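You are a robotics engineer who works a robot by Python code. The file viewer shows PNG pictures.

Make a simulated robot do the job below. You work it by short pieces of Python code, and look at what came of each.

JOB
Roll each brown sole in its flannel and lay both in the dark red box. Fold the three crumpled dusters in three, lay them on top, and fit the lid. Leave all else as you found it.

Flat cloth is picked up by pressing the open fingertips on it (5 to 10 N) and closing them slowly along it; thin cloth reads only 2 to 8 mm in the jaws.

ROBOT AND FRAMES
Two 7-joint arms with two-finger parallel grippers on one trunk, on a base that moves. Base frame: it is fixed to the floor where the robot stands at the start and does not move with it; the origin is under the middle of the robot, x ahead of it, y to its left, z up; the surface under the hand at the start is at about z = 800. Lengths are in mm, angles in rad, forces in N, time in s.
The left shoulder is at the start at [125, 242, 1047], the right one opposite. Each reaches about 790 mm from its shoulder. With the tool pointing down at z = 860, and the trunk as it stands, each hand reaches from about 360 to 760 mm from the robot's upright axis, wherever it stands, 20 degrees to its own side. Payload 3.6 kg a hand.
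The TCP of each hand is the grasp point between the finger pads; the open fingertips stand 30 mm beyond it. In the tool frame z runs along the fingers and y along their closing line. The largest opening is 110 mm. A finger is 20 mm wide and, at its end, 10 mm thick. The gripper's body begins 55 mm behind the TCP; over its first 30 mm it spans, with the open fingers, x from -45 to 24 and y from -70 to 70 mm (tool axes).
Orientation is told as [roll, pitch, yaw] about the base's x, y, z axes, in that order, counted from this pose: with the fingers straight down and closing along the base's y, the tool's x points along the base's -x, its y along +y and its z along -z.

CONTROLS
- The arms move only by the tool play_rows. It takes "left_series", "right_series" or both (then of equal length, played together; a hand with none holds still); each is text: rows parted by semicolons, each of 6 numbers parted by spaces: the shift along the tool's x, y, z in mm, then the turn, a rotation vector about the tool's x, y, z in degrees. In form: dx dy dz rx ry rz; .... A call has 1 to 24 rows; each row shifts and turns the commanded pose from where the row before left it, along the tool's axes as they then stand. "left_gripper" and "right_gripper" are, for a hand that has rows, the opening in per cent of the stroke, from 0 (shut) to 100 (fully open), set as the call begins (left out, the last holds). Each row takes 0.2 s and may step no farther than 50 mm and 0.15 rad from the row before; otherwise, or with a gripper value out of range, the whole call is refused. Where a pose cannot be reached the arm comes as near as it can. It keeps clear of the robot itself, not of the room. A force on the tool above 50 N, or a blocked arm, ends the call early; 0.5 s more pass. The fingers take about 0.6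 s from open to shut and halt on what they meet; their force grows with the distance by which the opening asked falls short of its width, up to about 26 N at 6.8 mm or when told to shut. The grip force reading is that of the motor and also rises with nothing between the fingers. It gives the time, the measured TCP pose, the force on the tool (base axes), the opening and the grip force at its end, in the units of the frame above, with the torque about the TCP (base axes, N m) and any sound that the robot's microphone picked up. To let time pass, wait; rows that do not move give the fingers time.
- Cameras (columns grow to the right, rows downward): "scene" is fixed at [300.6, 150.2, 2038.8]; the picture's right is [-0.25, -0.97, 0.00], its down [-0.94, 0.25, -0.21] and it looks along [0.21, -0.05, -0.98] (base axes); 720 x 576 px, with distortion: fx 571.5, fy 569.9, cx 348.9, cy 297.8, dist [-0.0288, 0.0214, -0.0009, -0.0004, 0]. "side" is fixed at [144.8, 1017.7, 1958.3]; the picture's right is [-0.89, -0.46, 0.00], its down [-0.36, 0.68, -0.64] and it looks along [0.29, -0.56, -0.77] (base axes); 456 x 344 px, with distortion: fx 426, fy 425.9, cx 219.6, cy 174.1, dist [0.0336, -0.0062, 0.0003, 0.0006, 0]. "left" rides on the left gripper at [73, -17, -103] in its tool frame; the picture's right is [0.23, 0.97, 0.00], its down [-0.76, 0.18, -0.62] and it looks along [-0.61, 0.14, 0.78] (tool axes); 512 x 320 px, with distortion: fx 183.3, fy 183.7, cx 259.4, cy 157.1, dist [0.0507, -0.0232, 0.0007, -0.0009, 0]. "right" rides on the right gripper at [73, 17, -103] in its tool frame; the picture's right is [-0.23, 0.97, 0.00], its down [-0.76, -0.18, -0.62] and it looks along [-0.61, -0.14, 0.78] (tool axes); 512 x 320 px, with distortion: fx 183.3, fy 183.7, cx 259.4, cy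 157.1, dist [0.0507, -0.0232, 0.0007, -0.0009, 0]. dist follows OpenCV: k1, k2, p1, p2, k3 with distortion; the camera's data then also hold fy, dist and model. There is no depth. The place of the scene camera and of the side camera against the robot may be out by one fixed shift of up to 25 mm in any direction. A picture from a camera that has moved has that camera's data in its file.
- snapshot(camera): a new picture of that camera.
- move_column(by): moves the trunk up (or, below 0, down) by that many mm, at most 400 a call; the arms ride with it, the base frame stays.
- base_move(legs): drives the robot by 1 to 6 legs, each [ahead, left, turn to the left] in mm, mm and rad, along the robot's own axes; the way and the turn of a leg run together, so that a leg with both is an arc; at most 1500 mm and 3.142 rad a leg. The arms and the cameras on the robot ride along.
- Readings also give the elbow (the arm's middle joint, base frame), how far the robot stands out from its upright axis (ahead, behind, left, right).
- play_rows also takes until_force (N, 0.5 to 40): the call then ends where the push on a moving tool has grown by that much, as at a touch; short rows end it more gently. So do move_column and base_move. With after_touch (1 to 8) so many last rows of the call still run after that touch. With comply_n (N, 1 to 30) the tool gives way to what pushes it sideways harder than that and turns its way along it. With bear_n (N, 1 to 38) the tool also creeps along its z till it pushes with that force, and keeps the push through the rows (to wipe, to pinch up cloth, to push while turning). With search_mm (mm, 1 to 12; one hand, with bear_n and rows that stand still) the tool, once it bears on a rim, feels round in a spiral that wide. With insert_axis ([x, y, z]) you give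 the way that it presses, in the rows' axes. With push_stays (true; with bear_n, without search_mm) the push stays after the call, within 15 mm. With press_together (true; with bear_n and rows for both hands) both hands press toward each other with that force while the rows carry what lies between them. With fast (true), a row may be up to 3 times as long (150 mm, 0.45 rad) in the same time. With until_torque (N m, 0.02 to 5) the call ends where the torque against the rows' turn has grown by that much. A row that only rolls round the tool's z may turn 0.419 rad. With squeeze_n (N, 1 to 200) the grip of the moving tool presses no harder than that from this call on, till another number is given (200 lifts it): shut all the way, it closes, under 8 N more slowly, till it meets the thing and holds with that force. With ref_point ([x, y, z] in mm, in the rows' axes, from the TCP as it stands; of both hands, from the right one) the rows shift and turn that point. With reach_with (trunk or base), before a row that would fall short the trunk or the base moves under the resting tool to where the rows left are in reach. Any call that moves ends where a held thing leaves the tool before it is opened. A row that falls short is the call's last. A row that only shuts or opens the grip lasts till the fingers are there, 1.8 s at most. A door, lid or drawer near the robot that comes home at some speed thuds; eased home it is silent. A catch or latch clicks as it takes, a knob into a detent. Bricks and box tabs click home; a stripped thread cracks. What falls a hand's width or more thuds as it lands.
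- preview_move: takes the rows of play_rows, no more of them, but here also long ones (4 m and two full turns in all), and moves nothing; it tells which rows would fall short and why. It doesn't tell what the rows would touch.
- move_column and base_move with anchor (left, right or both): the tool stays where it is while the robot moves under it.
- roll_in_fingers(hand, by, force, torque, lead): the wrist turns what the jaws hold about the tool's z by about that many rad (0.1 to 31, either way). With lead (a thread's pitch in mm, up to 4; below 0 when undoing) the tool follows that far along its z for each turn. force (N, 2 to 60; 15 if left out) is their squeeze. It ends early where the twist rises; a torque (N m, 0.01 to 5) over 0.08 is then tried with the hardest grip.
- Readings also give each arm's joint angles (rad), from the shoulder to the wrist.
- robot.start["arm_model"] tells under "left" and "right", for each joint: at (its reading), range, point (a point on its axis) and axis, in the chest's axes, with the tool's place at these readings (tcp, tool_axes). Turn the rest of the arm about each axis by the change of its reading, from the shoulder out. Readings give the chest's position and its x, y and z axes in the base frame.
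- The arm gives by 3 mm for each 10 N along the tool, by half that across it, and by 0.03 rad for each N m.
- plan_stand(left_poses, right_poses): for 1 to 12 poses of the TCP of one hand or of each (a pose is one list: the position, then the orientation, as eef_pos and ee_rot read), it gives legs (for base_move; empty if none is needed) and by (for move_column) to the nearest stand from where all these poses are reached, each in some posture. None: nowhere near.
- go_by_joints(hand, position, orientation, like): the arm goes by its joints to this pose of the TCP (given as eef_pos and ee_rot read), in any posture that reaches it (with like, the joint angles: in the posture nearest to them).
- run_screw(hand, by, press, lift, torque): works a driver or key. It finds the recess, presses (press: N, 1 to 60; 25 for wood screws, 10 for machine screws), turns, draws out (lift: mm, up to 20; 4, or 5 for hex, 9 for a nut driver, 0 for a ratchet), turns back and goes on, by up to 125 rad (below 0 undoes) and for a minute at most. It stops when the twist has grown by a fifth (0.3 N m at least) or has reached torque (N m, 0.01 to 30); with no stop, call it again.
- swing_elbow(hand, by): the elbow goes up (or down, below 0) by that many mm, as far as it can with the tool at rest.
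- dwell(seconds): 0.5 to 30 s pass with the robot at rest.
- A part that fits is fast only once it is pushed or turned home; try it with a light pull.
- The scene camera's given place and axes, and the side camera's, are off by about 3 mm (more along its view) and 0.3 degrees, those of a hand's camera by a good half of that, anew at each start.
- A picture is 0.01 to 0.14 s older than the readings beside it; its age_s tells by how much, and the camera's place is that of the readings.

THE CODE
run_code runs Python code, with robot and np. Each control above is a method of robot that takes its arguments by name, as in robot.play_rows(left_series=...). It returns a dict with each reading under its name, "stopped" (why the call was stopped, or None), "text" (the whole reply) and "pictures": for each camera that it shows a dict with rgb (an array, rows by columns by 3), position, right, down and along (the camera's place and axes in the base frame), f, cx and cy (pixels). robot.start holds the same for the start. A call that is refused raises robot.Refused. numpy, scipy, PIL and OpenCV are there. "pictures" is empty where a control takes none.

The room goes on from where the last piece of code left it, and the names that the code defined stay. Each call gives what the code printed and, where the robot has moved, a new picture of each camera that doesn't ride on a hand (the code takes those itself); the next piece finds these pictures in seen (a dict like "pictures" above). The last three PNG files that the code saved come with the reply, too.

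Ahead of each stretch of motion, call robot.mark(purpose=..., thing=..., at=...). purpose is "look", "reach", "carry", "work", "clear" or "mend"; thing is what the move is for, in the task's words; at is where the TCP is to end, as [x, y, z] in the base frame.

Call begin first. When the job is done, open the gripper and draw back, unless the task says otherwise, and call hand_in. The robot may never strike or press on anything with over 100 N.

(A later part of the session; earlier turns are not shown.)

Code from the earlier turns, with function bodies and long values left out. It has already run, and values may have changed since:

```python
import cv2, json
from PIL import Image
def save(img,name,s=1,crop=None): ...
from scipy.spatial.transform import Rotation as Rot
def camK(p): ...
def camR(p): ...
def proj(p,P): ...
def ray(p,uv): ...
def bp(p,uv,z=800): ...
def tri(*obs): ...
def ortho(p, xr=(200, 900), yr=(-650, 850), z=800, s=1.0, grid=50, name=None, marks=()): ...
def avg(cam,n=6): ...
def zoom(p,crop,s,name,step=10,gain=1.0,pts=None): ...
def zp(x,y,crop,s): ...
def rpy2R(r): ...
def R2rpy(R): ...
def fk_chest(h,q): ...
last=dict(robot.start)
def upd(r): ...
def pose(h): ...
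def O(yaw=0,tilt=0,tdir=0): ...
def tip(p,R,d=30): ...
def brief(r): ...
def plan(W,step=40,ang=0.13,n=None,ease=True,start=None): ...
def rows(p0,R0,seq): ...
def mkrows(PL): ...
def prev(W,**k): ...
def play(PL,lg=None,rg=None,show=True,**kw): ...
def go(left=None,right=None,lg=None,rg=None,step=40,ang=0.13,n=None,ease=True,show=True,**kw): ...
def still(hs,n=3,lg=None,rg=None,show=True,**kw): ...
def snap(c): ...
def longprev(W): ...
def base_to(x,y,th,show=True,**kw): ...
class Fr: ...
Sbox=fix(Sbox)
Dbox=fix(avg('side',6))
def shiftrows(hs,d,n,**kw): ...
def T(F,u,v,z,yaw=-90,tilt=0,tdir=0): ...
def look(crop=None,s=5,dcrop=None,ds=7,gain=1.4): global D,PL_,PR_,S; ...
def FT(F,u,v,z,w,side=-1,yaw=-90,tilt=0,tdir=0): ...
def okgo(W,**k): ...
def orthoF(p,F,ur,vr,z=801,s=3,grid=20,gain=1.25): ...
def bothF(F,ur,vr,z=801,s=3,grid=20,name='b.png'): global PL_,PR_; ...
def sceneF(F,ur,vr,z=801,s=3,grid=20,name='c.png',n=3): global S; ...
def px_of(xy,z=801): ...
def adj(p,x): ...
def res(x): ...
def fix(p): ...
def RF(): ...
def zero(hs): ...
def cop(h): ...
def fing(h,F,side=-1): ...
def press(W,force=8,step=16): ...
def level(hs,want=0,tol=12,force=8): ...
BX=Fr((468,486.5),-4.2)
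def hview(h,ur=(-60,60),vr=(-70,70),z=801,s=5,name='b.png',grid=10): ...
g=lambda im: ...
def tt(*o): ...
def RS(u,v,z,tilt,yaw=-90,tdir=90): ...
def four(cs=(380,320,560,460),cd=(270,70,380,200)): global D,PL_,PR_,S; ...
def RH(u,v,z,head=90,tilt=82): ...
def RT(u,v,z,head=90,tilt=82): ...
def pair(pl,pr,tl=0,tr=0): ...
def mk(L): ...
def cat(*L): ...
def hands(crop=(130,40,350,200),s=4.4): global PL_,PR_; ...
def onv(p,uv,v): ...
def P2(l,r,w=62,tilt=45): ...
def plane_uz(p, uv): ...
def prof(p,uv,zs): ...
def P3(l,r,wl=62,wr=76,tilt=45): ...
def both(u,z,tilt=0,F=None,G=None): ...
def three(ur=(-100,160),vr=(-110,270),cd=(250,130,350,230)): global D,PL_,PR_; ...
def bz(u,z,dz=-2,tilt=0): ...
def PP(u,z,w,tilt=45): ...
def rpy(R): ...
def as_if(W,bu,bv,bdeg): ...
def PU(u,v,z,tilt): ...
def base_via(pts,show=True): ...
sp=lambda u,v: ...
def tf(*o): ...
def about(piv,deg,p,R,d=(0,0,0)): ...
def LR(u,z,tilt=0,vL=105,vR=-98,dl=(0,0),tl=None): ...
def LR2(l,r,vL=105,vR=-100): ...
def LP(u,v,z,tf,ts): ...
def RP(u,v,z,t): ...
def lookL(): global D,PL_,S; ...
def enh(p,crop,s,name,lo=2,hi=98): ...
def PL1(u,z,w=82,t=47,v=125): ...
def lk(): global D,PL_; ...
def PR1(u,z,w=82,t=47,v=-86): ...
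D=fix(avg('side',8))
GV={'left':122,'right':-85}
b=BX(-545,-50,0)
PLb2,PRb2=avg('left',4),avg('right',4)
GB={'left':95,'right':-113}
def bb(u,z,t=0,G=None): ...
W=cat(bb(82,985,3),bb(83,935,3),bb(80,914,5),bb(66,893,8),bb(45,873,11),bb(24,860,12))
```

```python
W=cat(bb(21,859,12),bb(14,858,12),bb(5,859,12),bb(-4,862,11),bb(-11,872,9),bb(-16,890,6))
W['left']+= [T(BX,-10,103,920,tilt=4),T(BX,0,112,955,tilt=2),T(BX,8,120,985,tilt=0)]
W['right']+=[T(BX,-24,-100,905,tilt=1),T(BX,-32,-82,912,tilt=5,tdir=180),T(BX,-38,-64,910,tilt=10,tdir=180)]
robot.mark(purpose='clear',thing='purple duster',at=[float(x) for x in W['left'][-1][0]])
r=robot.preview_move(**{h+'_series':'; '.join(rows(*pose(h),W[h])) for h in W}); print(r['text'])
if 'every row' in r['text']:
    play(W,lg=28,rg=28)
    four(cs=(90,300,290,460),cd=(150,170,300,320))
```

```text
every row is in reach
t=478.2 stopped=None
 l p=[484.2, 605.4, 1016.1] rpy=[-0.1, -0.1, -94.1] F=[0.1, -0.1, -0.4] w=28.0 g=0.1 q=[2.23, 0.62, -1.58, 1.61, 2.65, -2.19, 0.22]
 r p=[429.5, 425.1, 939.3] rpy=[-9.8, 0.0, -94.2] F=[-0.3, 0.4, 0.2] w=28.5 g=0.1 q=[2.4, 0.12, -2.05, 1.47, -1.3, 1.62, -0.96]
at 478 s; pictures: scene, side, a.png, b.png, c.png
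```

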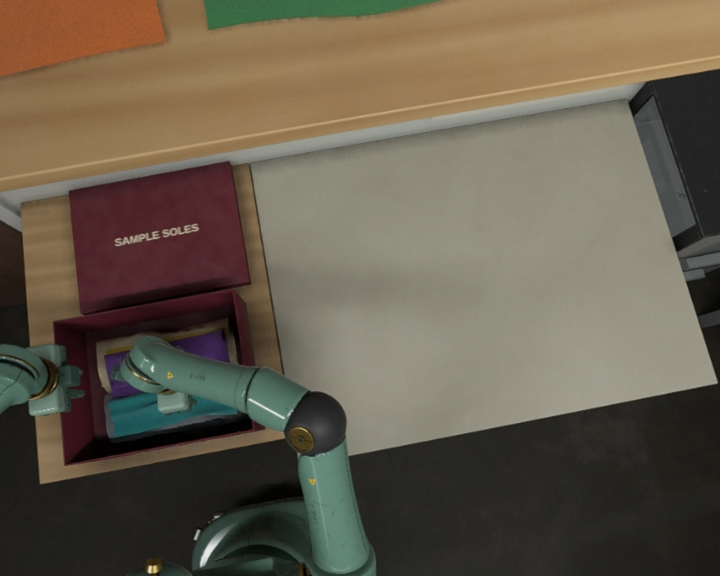

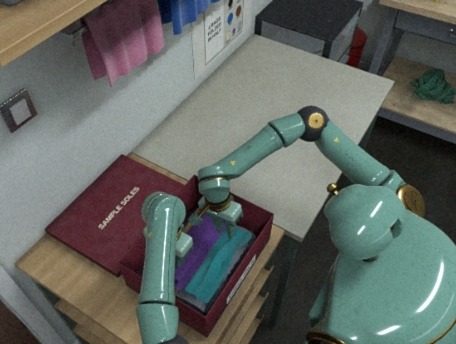

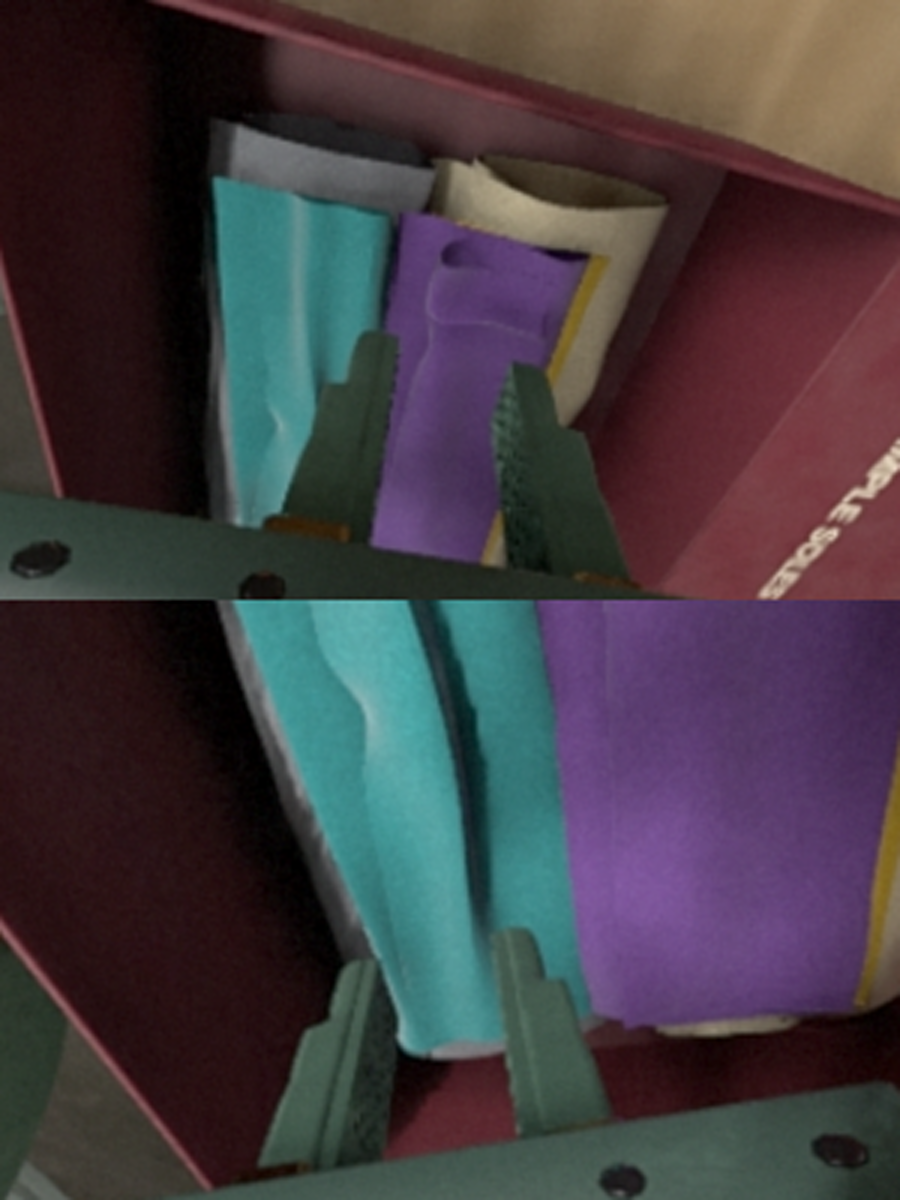

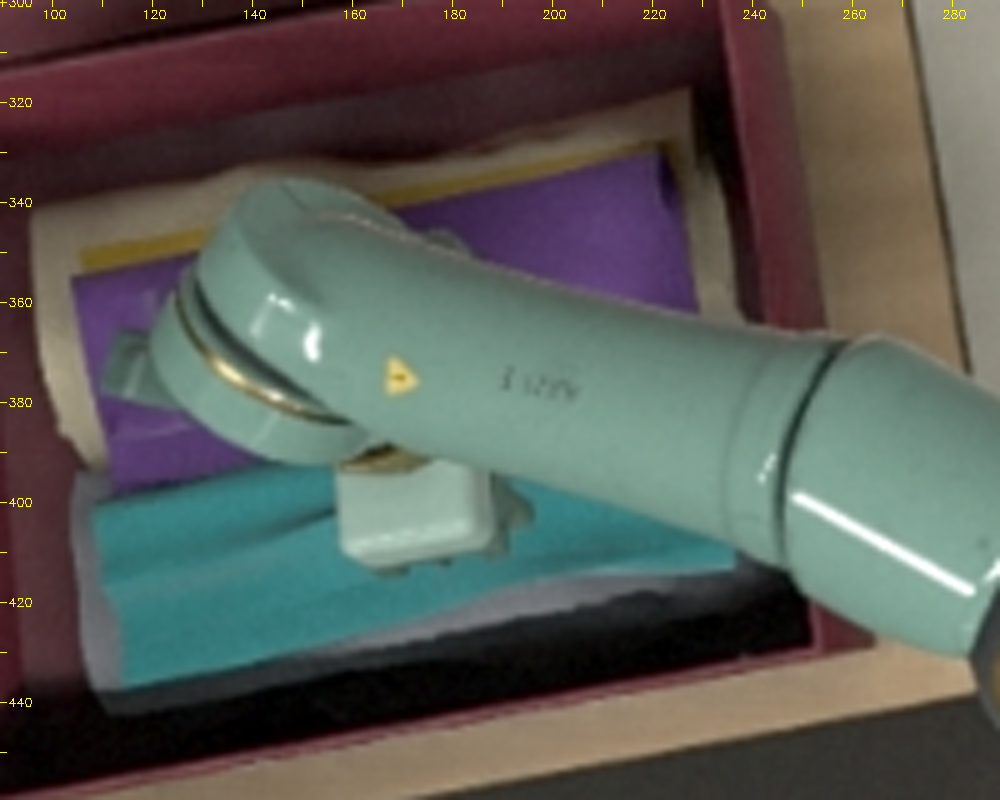

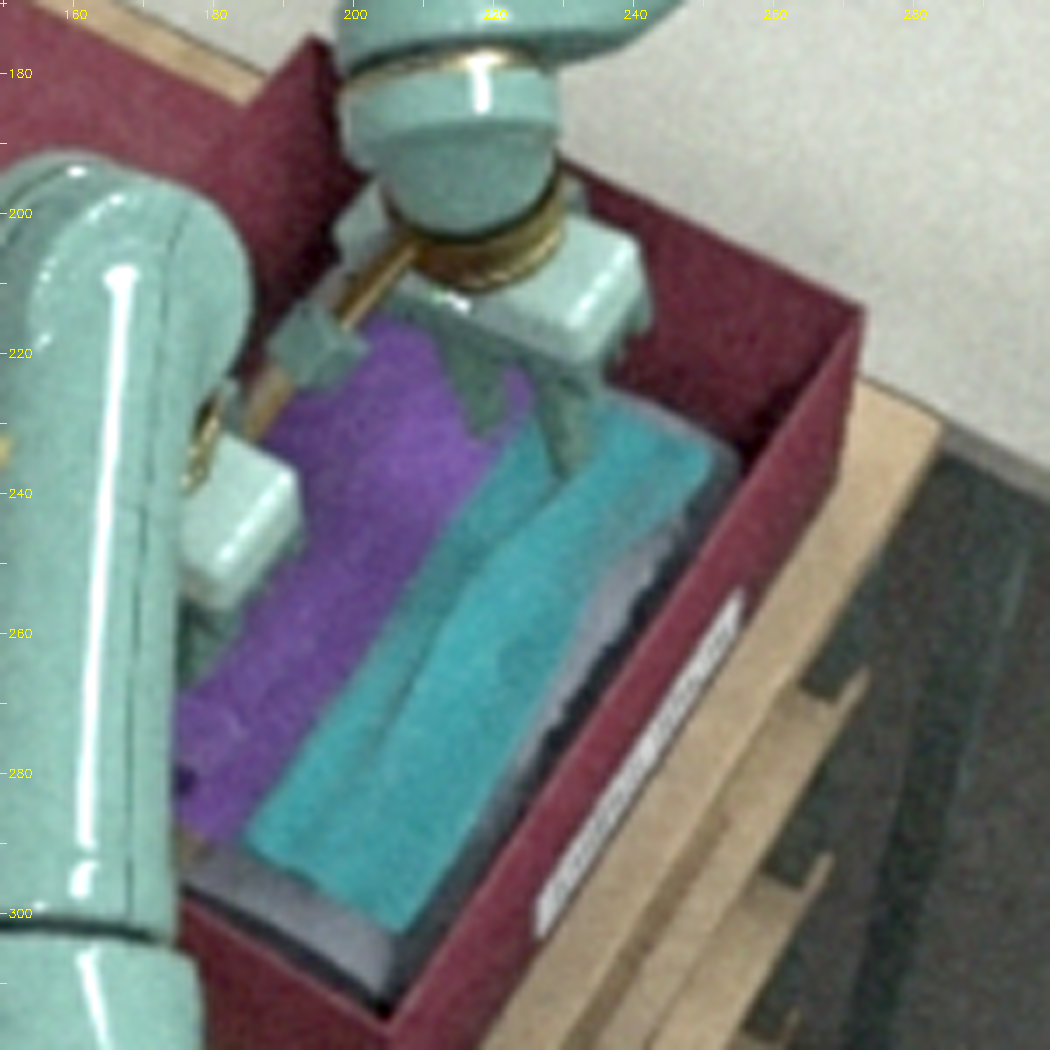

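```python
PL_=avg('left',6); PR_=avg('right',6)
zoom(PL_,(165,40,320,190),6,'a.png',gain=1.5); zoom(PR_,(170,0,330,165),5.6,'b.png',gain=1.5)
def tb(*o):
    X,e=tri(*o); return BX.inv(X),e
print('kink',tb((PL_,zp(272,415,(110,0),3)),(PR_,zp(368,108,(110,0),3))))
```

```text
kink (array([-68.8,  -4.8, 838. ]), [3.9, 3.9])
at 478 s; pictures: a.png, b.png
```

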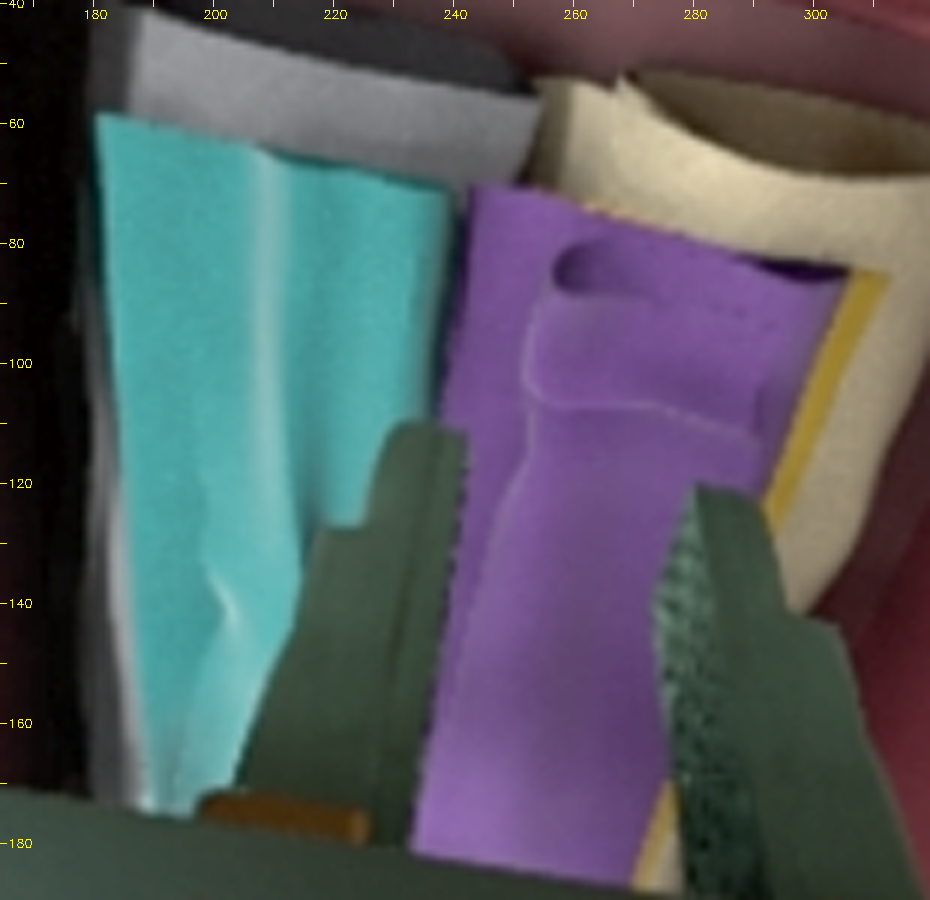

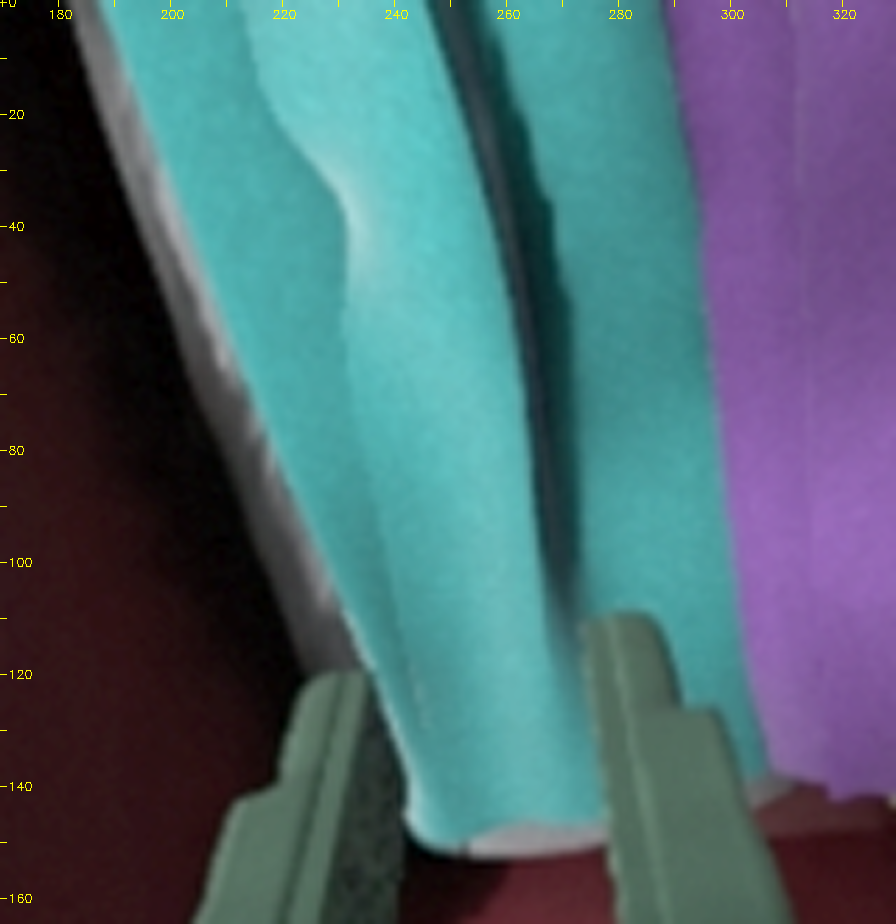

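```python
def TB(u,v,z,t): return T(BX,u,v,z,tilt=t,tdir=180)
W={'right':[TB(-52,-38,892,17),TB(-62,-20,866,22)]}
robot.mark(purpose='reach',thing='teal duster, ridge in top layer',at=[float(x) for x in TB(-62,-20,845,22)[0]])
okgo(W,step=18,ang=0.1,rg=3)
r=play({'right':[TB(-62,-20,z,22) for z in np.arange(862,829,-4)]},until_force=2)
p,R=pose('right'); print(BX.inv(p+R[:,2]*30))
PR_=avg('right',3); zoom(PR_,(170,0,330,165),5.6,'b.png',gain=1.5)
```

```text
5 rows: every row is in reach
t=479.6 stopped=None
 l p=[484.1, 605.6, 1015.6] rpy=[0.0, 0.0, -94.0] F=[0.3, -0.4, -0.2] w=28.0 g=0.1 q=[2.23, 0.62, -1.58, 1.61, 2.65, -2.19, 0.22]
 r p=[416.8, 470.2, 894.2] rpy=[-22.0, -0.1, -94.3] F=[-0.5, 0.3, -0.5] w=3.0 g=0.0 q=[2.23, -0.04, -2.05, 1.25, -1.23, 1.73, -1.06]
t=482.0 stopped=stopped in row 9 (right hand): the force on the tool changed by as much as was asked; the commanded pose now lies on the row's line, as far along as the tool got
 l p=[484.5, 605.6, 1015.6] rpy=[0.0, 0.0, -94.0] F=[0.2, -0.4, -0.2] w=28.0 g=0.0 q=[2.23, 0.62, -1.58, 1.61, 2.65, -2.19, 0.22]
 r p=[415.9, 470.5, 862.9] rpy=[-22.0, 0.0, -94.2] F=[-0.1, 0.3, 0.3] w=3.0 g=0.0 q=[2.17, -0.04, -2.06, 1.26, -1.25, 1.67, -1.03]
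[-62.  -19.8 835.1]
at 482 s; pictures: scene, side, b.png
```

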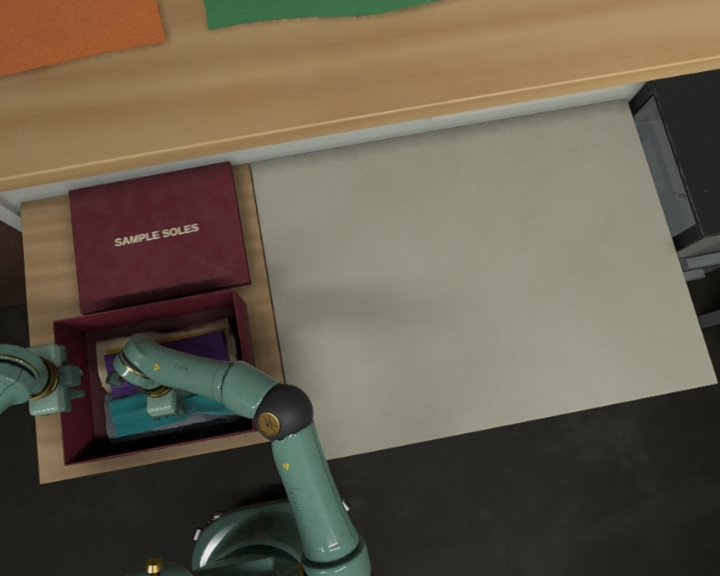

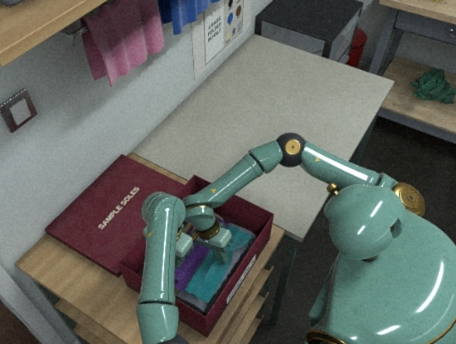

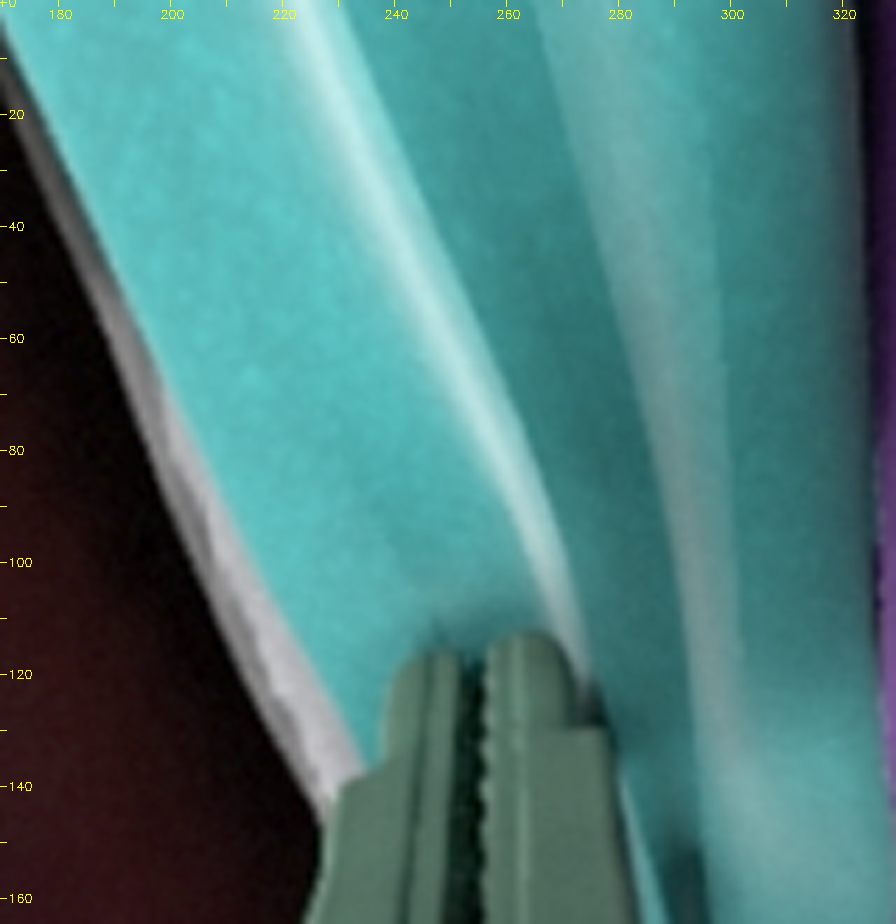

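```python
robot.mark(purpose='work',thing='teal duster, smooth the top layer',at=[float(x) for x in TB(-79,-20,835,22)[0]])
play({'right':[TB(-66,-20,835,22),TB(-71,-20,835,22),TB(-76,-20,835,22),TB(-80,-20,835.5,22),TB(-82,-20,843,22),TB(-78,-24,862,20),TB(-68,-34,890,16)]})
PR_=avg('right',3); zoom(PR_,(150,0,330,165),5.2,'b.png',gain=1.5)
PL_=avg('left',3); zoom(PL_,(165,40,320,190),6,'a.png',gain=1.5)
```

```text
t=483.9 stopped=None
 l p=[484.5, 605.6, 1015.5] rpy=[0.0, 0.0, -94.0] F=[0.5, -0.5, -0.3] w=28.0 g=0.1 q=[2.23, 0.62, -1.58, 1.61, 2.65, -2.19, 0.22]
 r p=[406.2, 456.3, 918.3] rpy=[-16.1, 0.3, -94.3] F=[-0.1, 1.1, -0.5] w=3.0 g=0.0 q=[2.32, 0.05, -2.01, 1.44, -1.27, 1.65, -0.94]
at 484 s; pictures: scene, side, b.png, a.png
```

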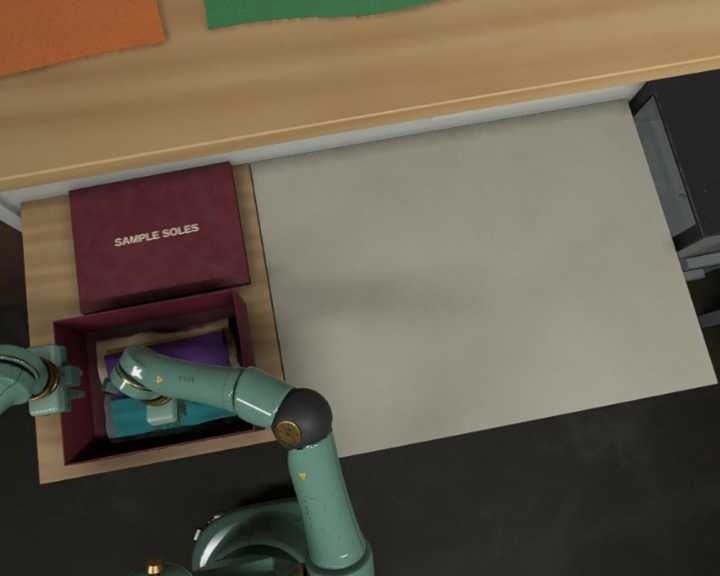

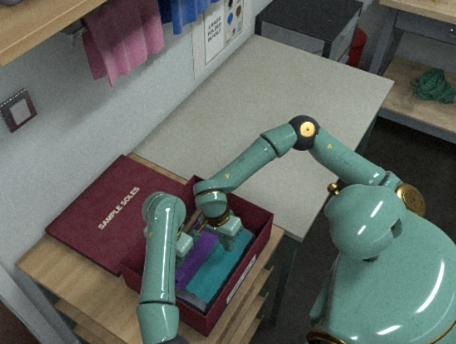

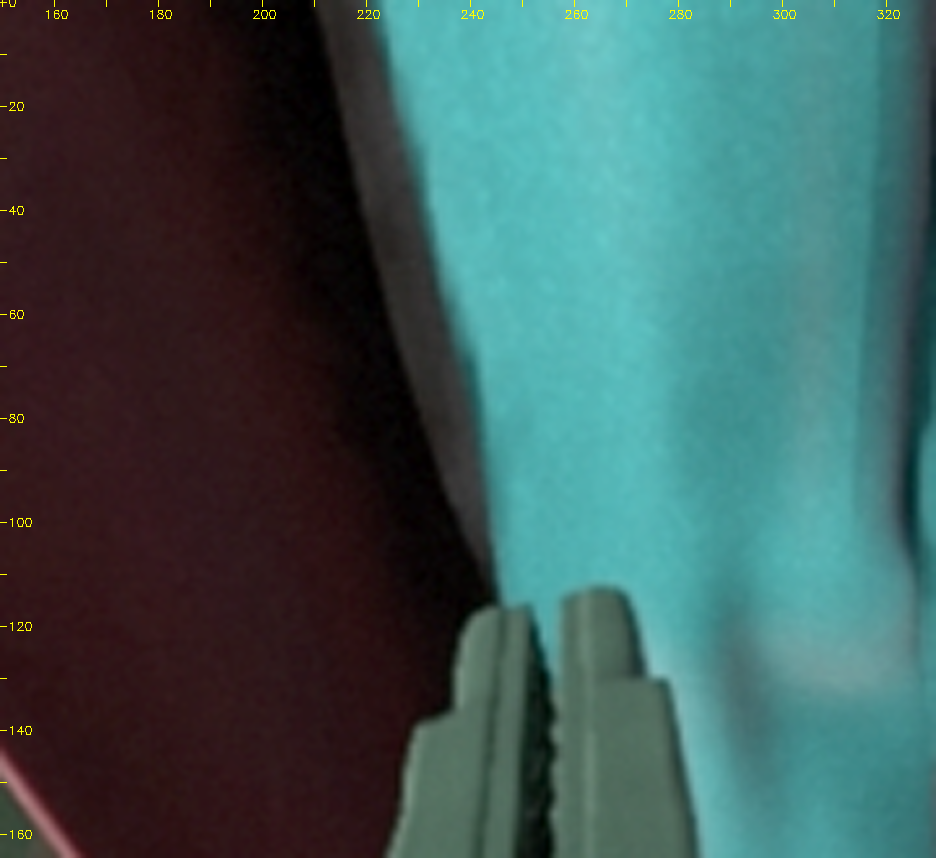

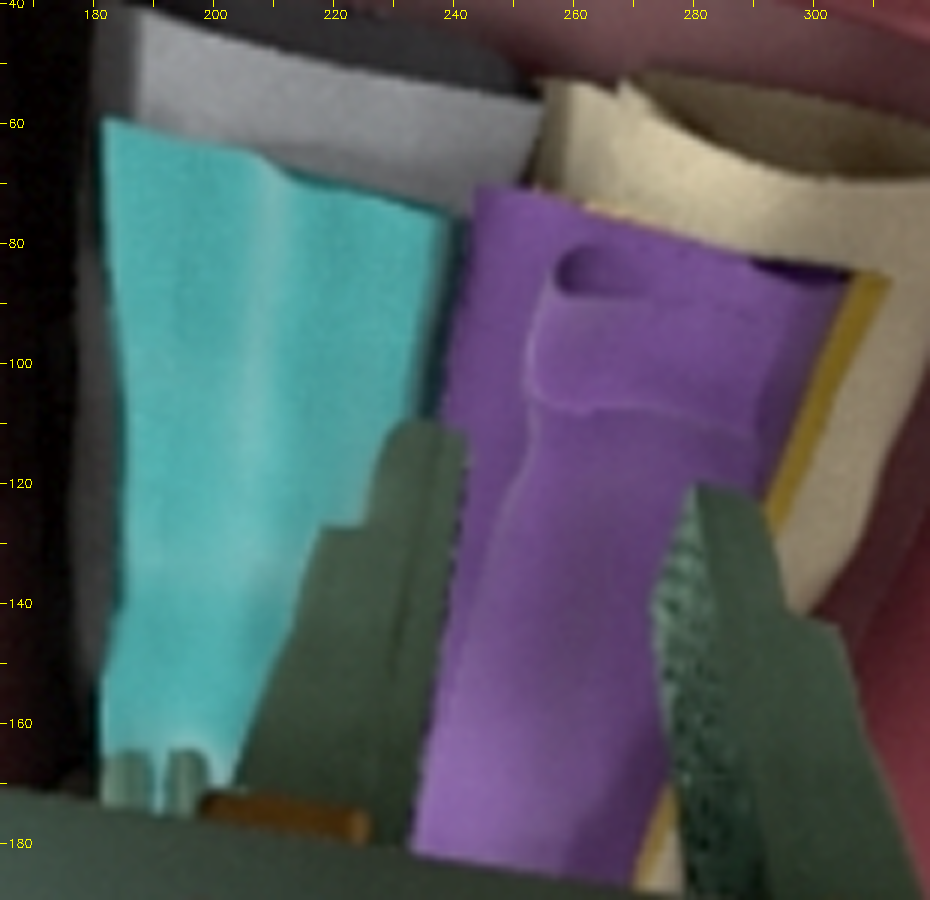

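```python
print(last['stands out'], last['trunk travel left (down, up)'], last['chest position'], last['chest axes'])
D=fix(avg('side',8)); S=fix(avg('scene',6))
zoom(D,(180,200,400,344),4.5,'c.png',gain=2.0)
zoom(S,(0,400,400,576),2.6,'b.png',gain=2.2)
zoom(Dbox,(0,140,300,344),3.4,'a.png',gain=1.4)
for j in robot.start['arm_model']['left']['joints'] if 'joints' in robot.start['arm_model']['left'] else [robot.start['arm_model']['left']]: print(j)
```

```text
[610.0, 320.0, 460.0, 310.0] [-167.0, 596.0] [27.7, 465.1, 1053.9] [[0.9536, -0.0742, -0.2918], [0.0776, 0.997, 0.0], [0.2909, -0.0226, 0.9565]]
{'at': [2.43473, 0.59167, -1.67098, 1.90189, 2.74732, -1.98915, 1.96367], 'range': [[-1.15192, 2.96706], [-0.40143, 2.56563], [-2.56563, 2.56563], [0.03491, 2.51327], [-2.86234, 2.86234], [-2.86234, 2.86234], [-3.00197, 3.00197]], 'point': [[19.3, 173.7, 0.1], [19.3, 241.8, 0.1], [69.7, 294.0, 59.2], [200.0, 391.7, 207.5], [240.9, 310.6, 240.6], [287.4, 122.1, 266.5], [303.2, 121.9, 213.9]], 'axis': [[0.0, -1.0, 0.0001], [-0.7608, 0.0001, 0.6489], [-0.5387, -0.5577, -0.6315], [0.7208, 0.083, -0.6881], [-0.2373, 0.9623, -0.1326], [-0.9116, 0.3289, 0.2465], [-0.2882, 0.0043, 0.9576]], 'slides': [False, False, False, False, False, False, False], 'tcp': [342.1, 121.3, 84.6], 'tool_axes': [[-0.9576, -0.006, -0.2881], [-0.0045, 1.0, -0.0058], [0.2882, -0.0043, -0.9576]]}
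at 484 s; pictures: c.png, b.png, a.png
```

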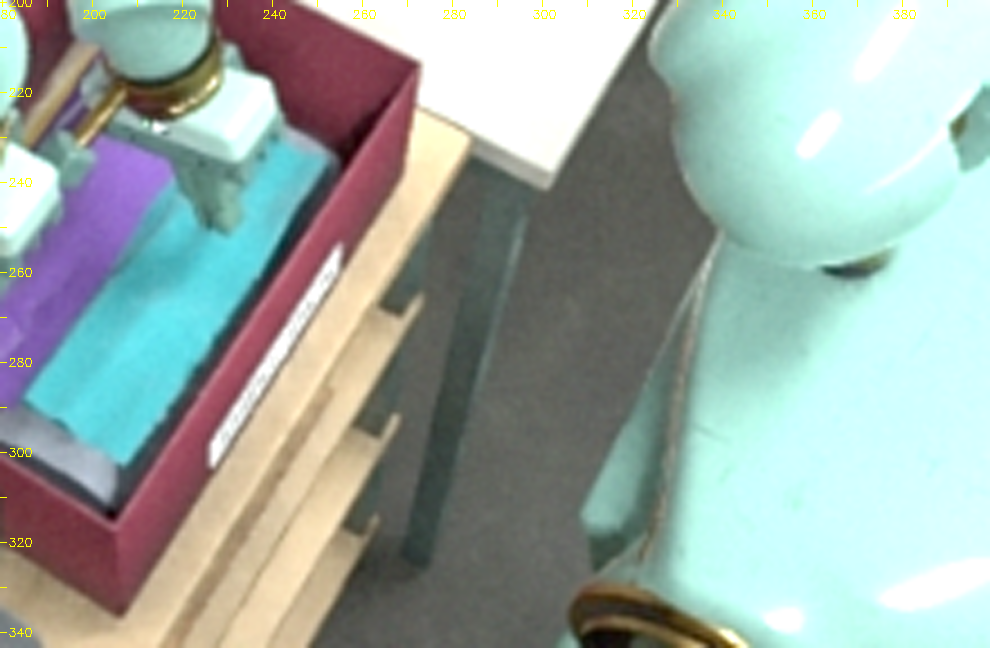

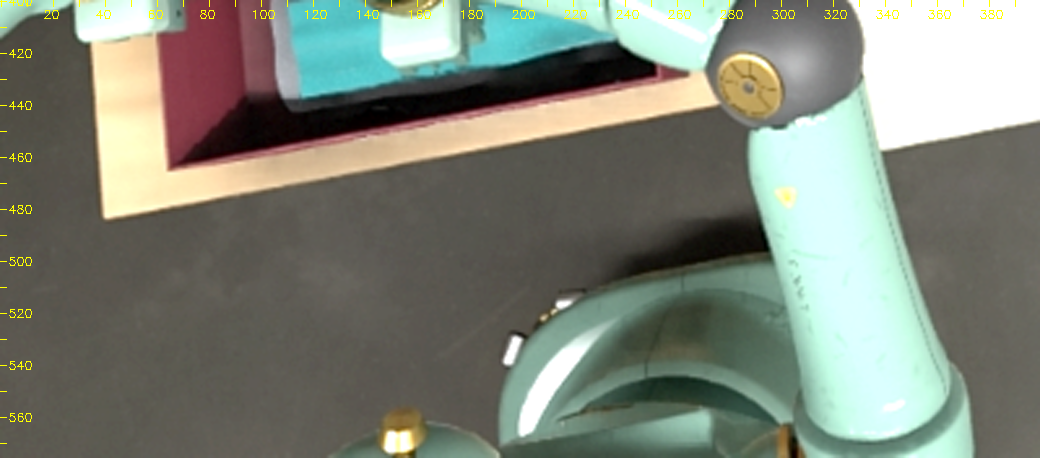

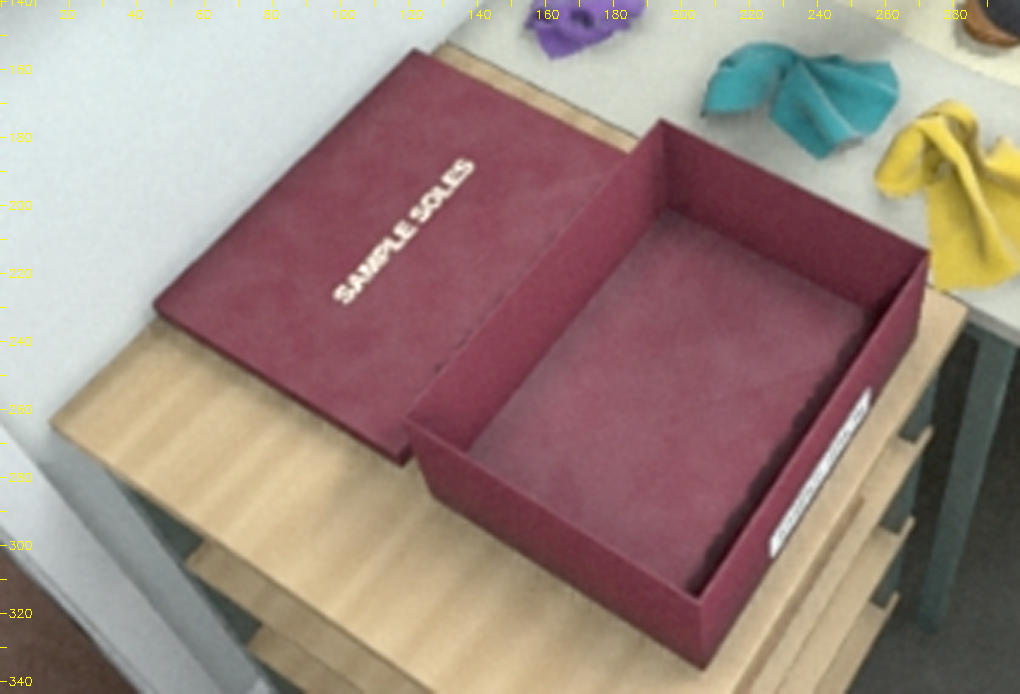

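```python
print('top corner',BX.inv(bp(D,(284,230.5),800)))
for uv in ((273.3,265),(268,291.5),(263.5,314.5)):
    d=ray(D,uv)[0]; o=D['position']
    print(uv,[BX.inv(bp(D,uv,z)).round(0).tolist() for z in (600,550,400,350,200,150)])
print('leg foot',BX.inv(bp(D,(274,326),0)),BX.inv(bp(D,(268.5,324),0)))
for uv in ((290,497.5),(260,502),(230,509),(215,513),(195,538),(192,560)):
    print(uv,[BX.inv(bp(S,uv,z)).round(0).tolist() for z in (30,100,200)])
print('base',BX.inv(np.r_[last['robot x, y, heading'][:2],0]))
print('rack front',BX.inv(bp(S,(40,483.5),800)),BX.inv(bp(S,(270,440.5),800)))
```

```text
top corner [-165.9 -229.8  800. ]
(273.3, 265) [[-161.0, -207.0, 600.0], [-153.0, -233.0, 550.0], [-130.0, -310.0, 400.0], [-122.0, -336.0, 350.0], [-98.0, -414.0, 200.0], [-90.0, -440.0, 150.0]]
(268, 291.5) [[-191.0, -110.0, 600.0], [-184.0, -132.0, 550.0], [-164.0, -199.0, 400.0], [-157.0, -222.0, 350.0], [-136.0, -288.0, 200.0], [-130.0, -310.0, 150.0]]
(263.5, 314.5) [[-215.0, -33.0, 600.0], [-209.0, -52.0, 550.0], [-191.0, -110.0, 400.0], [-185.0, -130.0, 350.0], [-168.0, -188.0, 200.0], [-162.0, -207.0, 150.0]]
leg foot [-210.1 -243.7    0. ] [-184.4 -238.5    0. ]
(290, 497.5) [[-358.0, -116.0, 30.0], [-351.0, -125.0, 100.0], [-341.0, -137.0, 200.0]]
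(260, 502) [[-354.0, -16.0, 30.0], [-347.0, -28.0, 100.0], [-337.0, -44.0, 200.0]]
(230, 509) [[-357.0, 86.0, 30.0], [-350.0, 70.0, 100.0], [-340.0, 48.0, 200.0]]
(215, 513) [[-360.0, 137.0, 30.0], [-353.0, 120.0, 100.0], [-343.0, 95.0, 200.0]]
(195, 538) [[-426.0, 213.0, 30.0], [-417.0, 193.0, 100.0], [-403.0, 165.0, 200.0]]
(192, 560) [[-492.0, 232.0, 30.0], [-480.0, 211.0, 100.0], [-464.0, 182.0, 200.0]]
base [-545.   -51.9    0. ]
rack front [-157.7  296.8  800. ] [-159.8 -185.6  800. ]
at 484 s; pictures: none, as the robot has not moved
```

```python
S=fix(avg('scene',10))
def rect(c,yaw,L,Wd,z,F=BX):
    a=np.radians(yaw); eu=np.array([np.cos(a),np.sin(a)]); ev=np.array([-np.sin(a),np.cos(a)])
    return np.array([F(*(np.array(c)+su*Wd/2*eu+sv*L/2*ev),z) for su,sv in ((1,1),(1,-1),(-1,-1),(-1,1))])
for p in ((944,627),(922,258),(657,647),(635,276)): print(BX.inv(np.r_[p,827]))
lid0=dict(c=(323,-11),yaw=0.6,L=369,Wd=288)
def draw(pic,crop,s,name,polys,gain=1.4):
    im=zoom(pic,crop,s,None,gain=gain)
    for P,col in polys:
        P=np.asarray(P)
        for i in range(len(P)):
            a,b=P[i],P[(i+1)%len(P)]
            q=proj(pic,a+np.linspace(0,1,25)[:,None]*(b-a))
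            for x in q:
                if np.isfinite(x).all() and abs(x).max()<3000: cv2.circle(im,(int((x[0]-crop[0]+.5)*s),int((x[1]-crop[1]+.5)*s)),1,col,-1)
    Image.fromarray(im).save(name)
polys=[(rect(z=827,**lid0),(0,255,0)),(rect(z=800,**lid0),(0,255,255)),(rect((3,0),0,356,277,938),(255,255,0)),(rect((3,0),0,356,277,800),(0,128,255))]
draw(S,(40,150,280,480),3.2,'b.png',polys)
draw(PLb2,(100,0,512,230),2.6,'a.png',polys); draw(PRb2,(60,0,512,230),2.4,'c.png',polys)
```

```text
[464.4 175.  827. ]
[ 469.5 -194.6  827. ]
[176.7 173.9 827. ]
[ 182.  -197.7  827. ]
at 484 s; pictures: b.png, a.png, c.png
```

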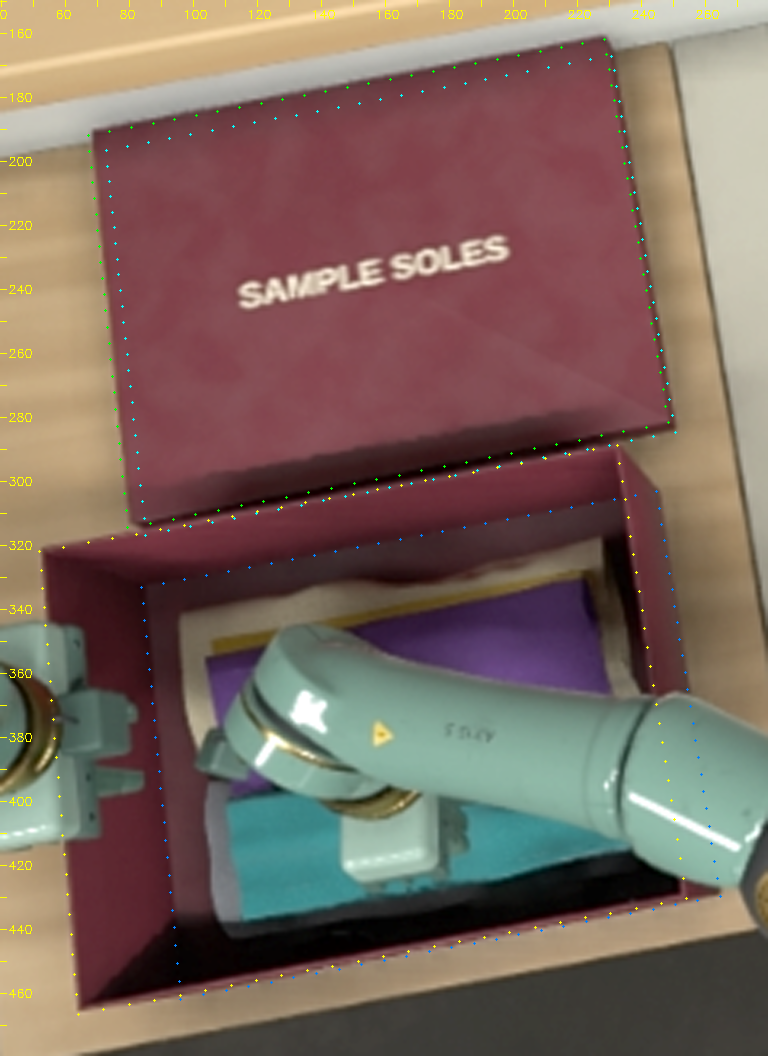

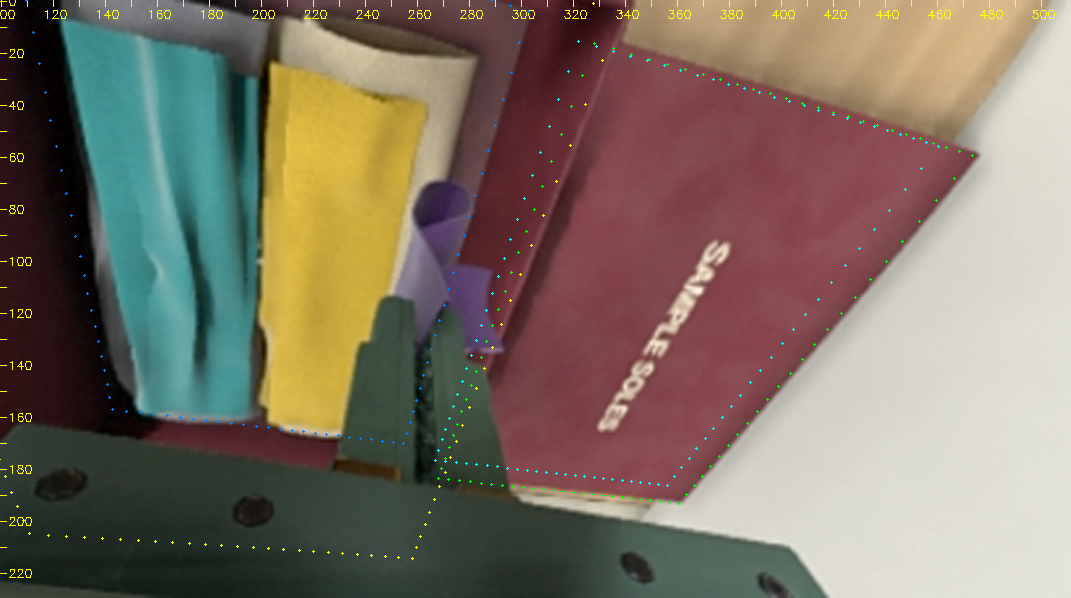

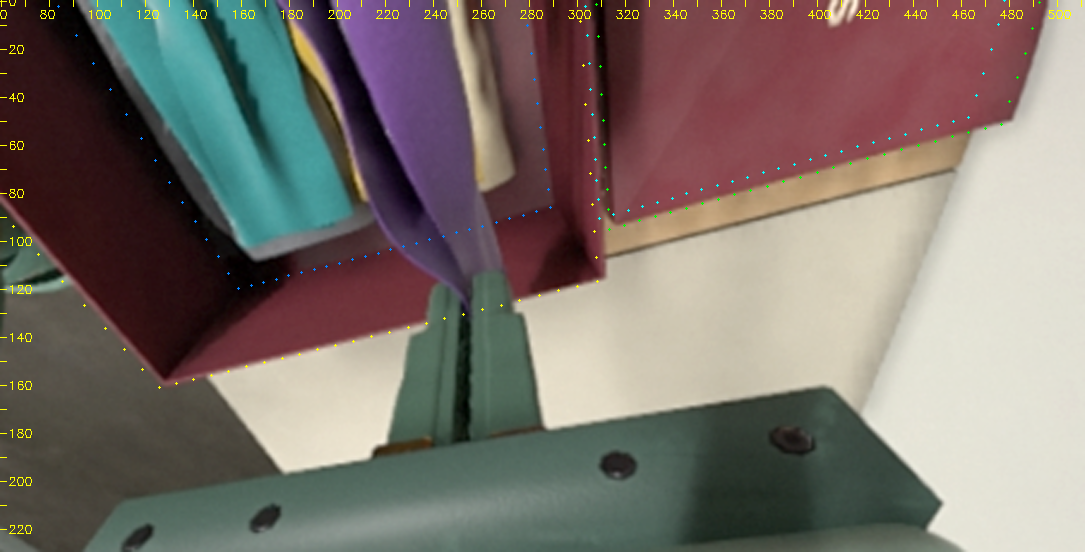

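```python
from scipy.ndimage import map_coordinates
from scipy.optimize import least_squares
def edgepts(pic,a,b,n=24,rng=3.0,f0=0.04,f1=0.96,mask=None,half=2.5,minc=6):
    im=pic['rgb'].astype(float); H,Wd=im.shape[:2]; out=[]
    for f in np.linspace(f0,f1,n):
        X=a+f*(b-a); q=proj(pic,X); q2=proj(pic,X+(b-a)*1e-3)
        if not np.isfinite(q).all() or not(6<q[0]<Wd-6 and 6<q[1]<H-6): continue
        t=(q2-q)/np.linalg.norm(q2-q); nn=np.array([-t[1],t[0]])
        s=np.arange(-rng-1,rng+1.01,0.1); al=np.linspace(-half,half,5)
        P=q+s[:,None,None]*nn+al[None,:,None]*t
        pr=np.stack([map_coordinates(im[...,c],[P[...,1],P[...,0]],order=3,mode='nearest').mean(1) for c in range(3)],-1) if False else np.stack([cv2.remap(im[...,c].astype(np.float32),P[...,0].astype(np.float32),P[...,1].astype(np.float32),cv2.INTER_CUBIC).mean(1) for c in range(3)],-1)
        if mask is not None and mask(pr): continue
        gd=np.linalg.norm(pr[10:]-pr[:-10],axis=1); ss=s[5:-5]
        i=gd.argmax()
        if gd[i]<minc or i<3 or i>len(gd)-4: continue
        w=np.clip(gd-0.6*gd[i],0,None); w[abs(ss-ss[i])>1.3]=0; s0=(w*ss).sum()/w.sum()
        out.append((f,q+s0*nn,nn,gd[i]))
    return out
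robotmask=lambda pr:((pr[:,1]-pr[:,0])>12).any()
def corners(x,z): return rect((x[0],x[1]),x[2],x[3],x[4],z)
def fitrect(obs,x0,free,iters=2,rng=3.0,verbose=True):
    """obs: (pic,[edges]); edge = (i,j,'top'|'bot') corner indices; x=[cu,cv,yaw,L,W,ztop,zbot]"""
    x=np.array(x0,float)
    def seg(x,e):
        if e[2]=='vert': return corners(x,x[5])[e[0]],corners(x,x[6])[e[0]]
        C=corners(x,x[5] if e[2]=='top' else x[6]); return C[e[0]],C[e[1]]
    for it in range(iters):
        M=[]
        for k,(pic,es) in enumerate(obs):
            for e in es:
                a,b=seg(x,e); fr=e[3] if len(e)>3 else (0.04,0.96)
                M.append((k,pic,e,edgepts(pic,a,b,rng=rng if it==0 else 2.0,mask=robotmask,f0=fr[0],f1=fr[1])))
        def res(y,parts=False):
            xx=x.copy(); xx[free]=y; R_=[]
            for k,pic,e,pts in M:
                a,b=seg(xx,e)
                R_.append(np.array([(q-proj(pic,a+f*(b-a)))@nn for f,q,nn,c in pts]))
            return R_ if parts else np.concatenate(R_)
        r=least_squares(res,x[free],loss='soft_l1',f_scale=0.15); x[free]=r.x
    if verbose:
        print('x',x.round(2))
        for (k,pic,e,pts),rr in zip(M,res(x[free],True)):
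            if len(rr): print('  ',k,e[:3],len(rr),'mean %.2f sd %.2f'%(np.median(rr),rr.std()))
    return x
D=fix(avg('side',12))
T4=[(0,1,'top'),(1,2,'top'),(2,3,'top'),(3,0,'top')]
print('lid'); xl=fitrect([(S,[(0,1,'top'),(3,0,'top'),(1,2,'top'),(2,3,'bot',(0.04,0.5))]),(D,[(0,1,'top'),(1,2,'top',(0.04,0.6)),(3,0,'bot',(0.3,0.96))])],[323,-11,0.6,369,288,827,800],[0,1,2,3,4,5])
print('box'); xb=fitrect([(Sbox,[(2,3,'top'),(3,0,'top'),(1,2,'bot')]),(Dbox,[(1,2,'top'),(2,3,'bot'),(3,0,'bot',(0.04,0.7)),(0,1,'top',(0.9,0.98)),(2,2,'vert'),(3,3,'vert',(0.1,0.3))][:4]+[(2,2,'vert'),(0,0,'vert',(0.1,0.9))])],[4,0,0,356,277,938,800],[0,1,2,3,4,5])
```

```text
lid
x [ 3.2675e+02 -1.3420e+01  4.0000e-01  3.7353e+02  2.9177e+02  8.2299e+02
  8.0000e+02]
   0 (0, 1, 'top') 24 mean -0.07 sd 0.09
   0 (3, 0, 'top') 24 mean -0.02 sd 0.07
   0 (1, 2, 'top') 24 mean 0.00 sd 0.10
   0 (2, 3, 'bot') 24 mean 0.04 sd 0.15
   1 (0, 1, 'top') 24 mean 0.14 sd 0.07
   1 (1, 2, 'top') 24 mean 0.00 sd 0.06
   1 (3, 0, 'bot') 24 mean 0.01 sd 0.05
box
x [ 4.1000e-01  3.6000e-01 -1.3000e-01  3.5977e+02  2.7795e+02  9.3925e+02
  8.0000e+02]
   0 (2, 3, 'top') 24 mean 1.06 sd 1.15
   0 (3, 0, 'top') 24 mean -0.16 sd 0.17
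   0 (1, 2, 'bot') 22 mean -0.09 sd 0.38
   1 (1, 2, 'top') 24 mean 0.20 sd 0.06
   1 (2, 3, 'bot') 24 mean 0.43 sd 0.58
   1 (3, 0, 'bot') 24 mean 0.06 sd 0.06
   1 (0, 1, 'top') 24 mean -0.04 sd 0.03
   1 (2, 2, 'vert') 24 mean -0.12 sd 0.05
   1 (0, 0, 'vert') 19 mean -0.11 sd 0.22
at 484 s; pictures: none, as the robot has not moved
```

```python
def as_ifB(W,bu,bv,bdeg=0):
    x,y,t=last['robot x, y, heading']; b=BX(bu,bv,0); tb=np.radians(BX.deg+bdeg)
    Rz=Rot.from_euler('z',t-tb).as_matrix()
    return {h:[(np.array([x,y,0])+Rz@(p-np.array([b[0],b[1],0])),Rz@R) for p,R in W[h]] for h in W}
def LD(u,z,gap=0,vc=-11.5,yaw=0.5,half=185):
    a=np.radians(yaw); d=half+10+gap
    return {'left':T(BX,u-d*np.sin(a),vc+d*np.cos(a),z,yaw=-90+yaw),'right':T(BX,u+d*np.sin(a),vc-d*np.cos(a),z,yaw=90+yaw)}
for ug in (300,285,270):
    W=cat(LD(ug-40,990,18),LD(ug-10,900,18),LD(ug,806,15),LD(ug,806,0),LD(ug-10,850),LD(ug-14,965),LD(ug-100,970))
    A=as_ifB(W,-388,15)
    A['right']=[T(BX,-40,-80,985,yaw=-60),T(BX,20,-180,990,yaw=10)]+A['right']; A['left']=[T(BX,30,120,987),T(BX,60,120,990)]+A['left']
    print(ug); longprev(A)
```

```text
300
right hand would fall short: row 3, 4, 5, 6, 7, 8, 9 (row 3: joint 7 at its end (1 is at the shoulder); short by 139.0 mm and 1.361 rad; another posture of the arm reaches the last pose; with reach_with the robot looks for a place from which the rows are in reach)
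285
right hand would fall short: row 3, 4, 5, 6, 7, 8, 9 (row 3: joint 7 at its end (1 is at the shoulder); short by 131.0 mm and 1.361 rad; another posture of the arm reaches the last pose; with reach_with the robot looks for a place from which the rows are in reach)
270
right hand would fall short: row 3, 4, 5, 6, 7, 8, 9 (row 3: joint 7 at its end (1 is at the shoulder); short by 122.0 mm and 1.361 rad; another posture of the arm reaches the last pose; with reach_with the robot looks for a place from which the rows are in reach)
at 484 s; pictures: scene, side
```

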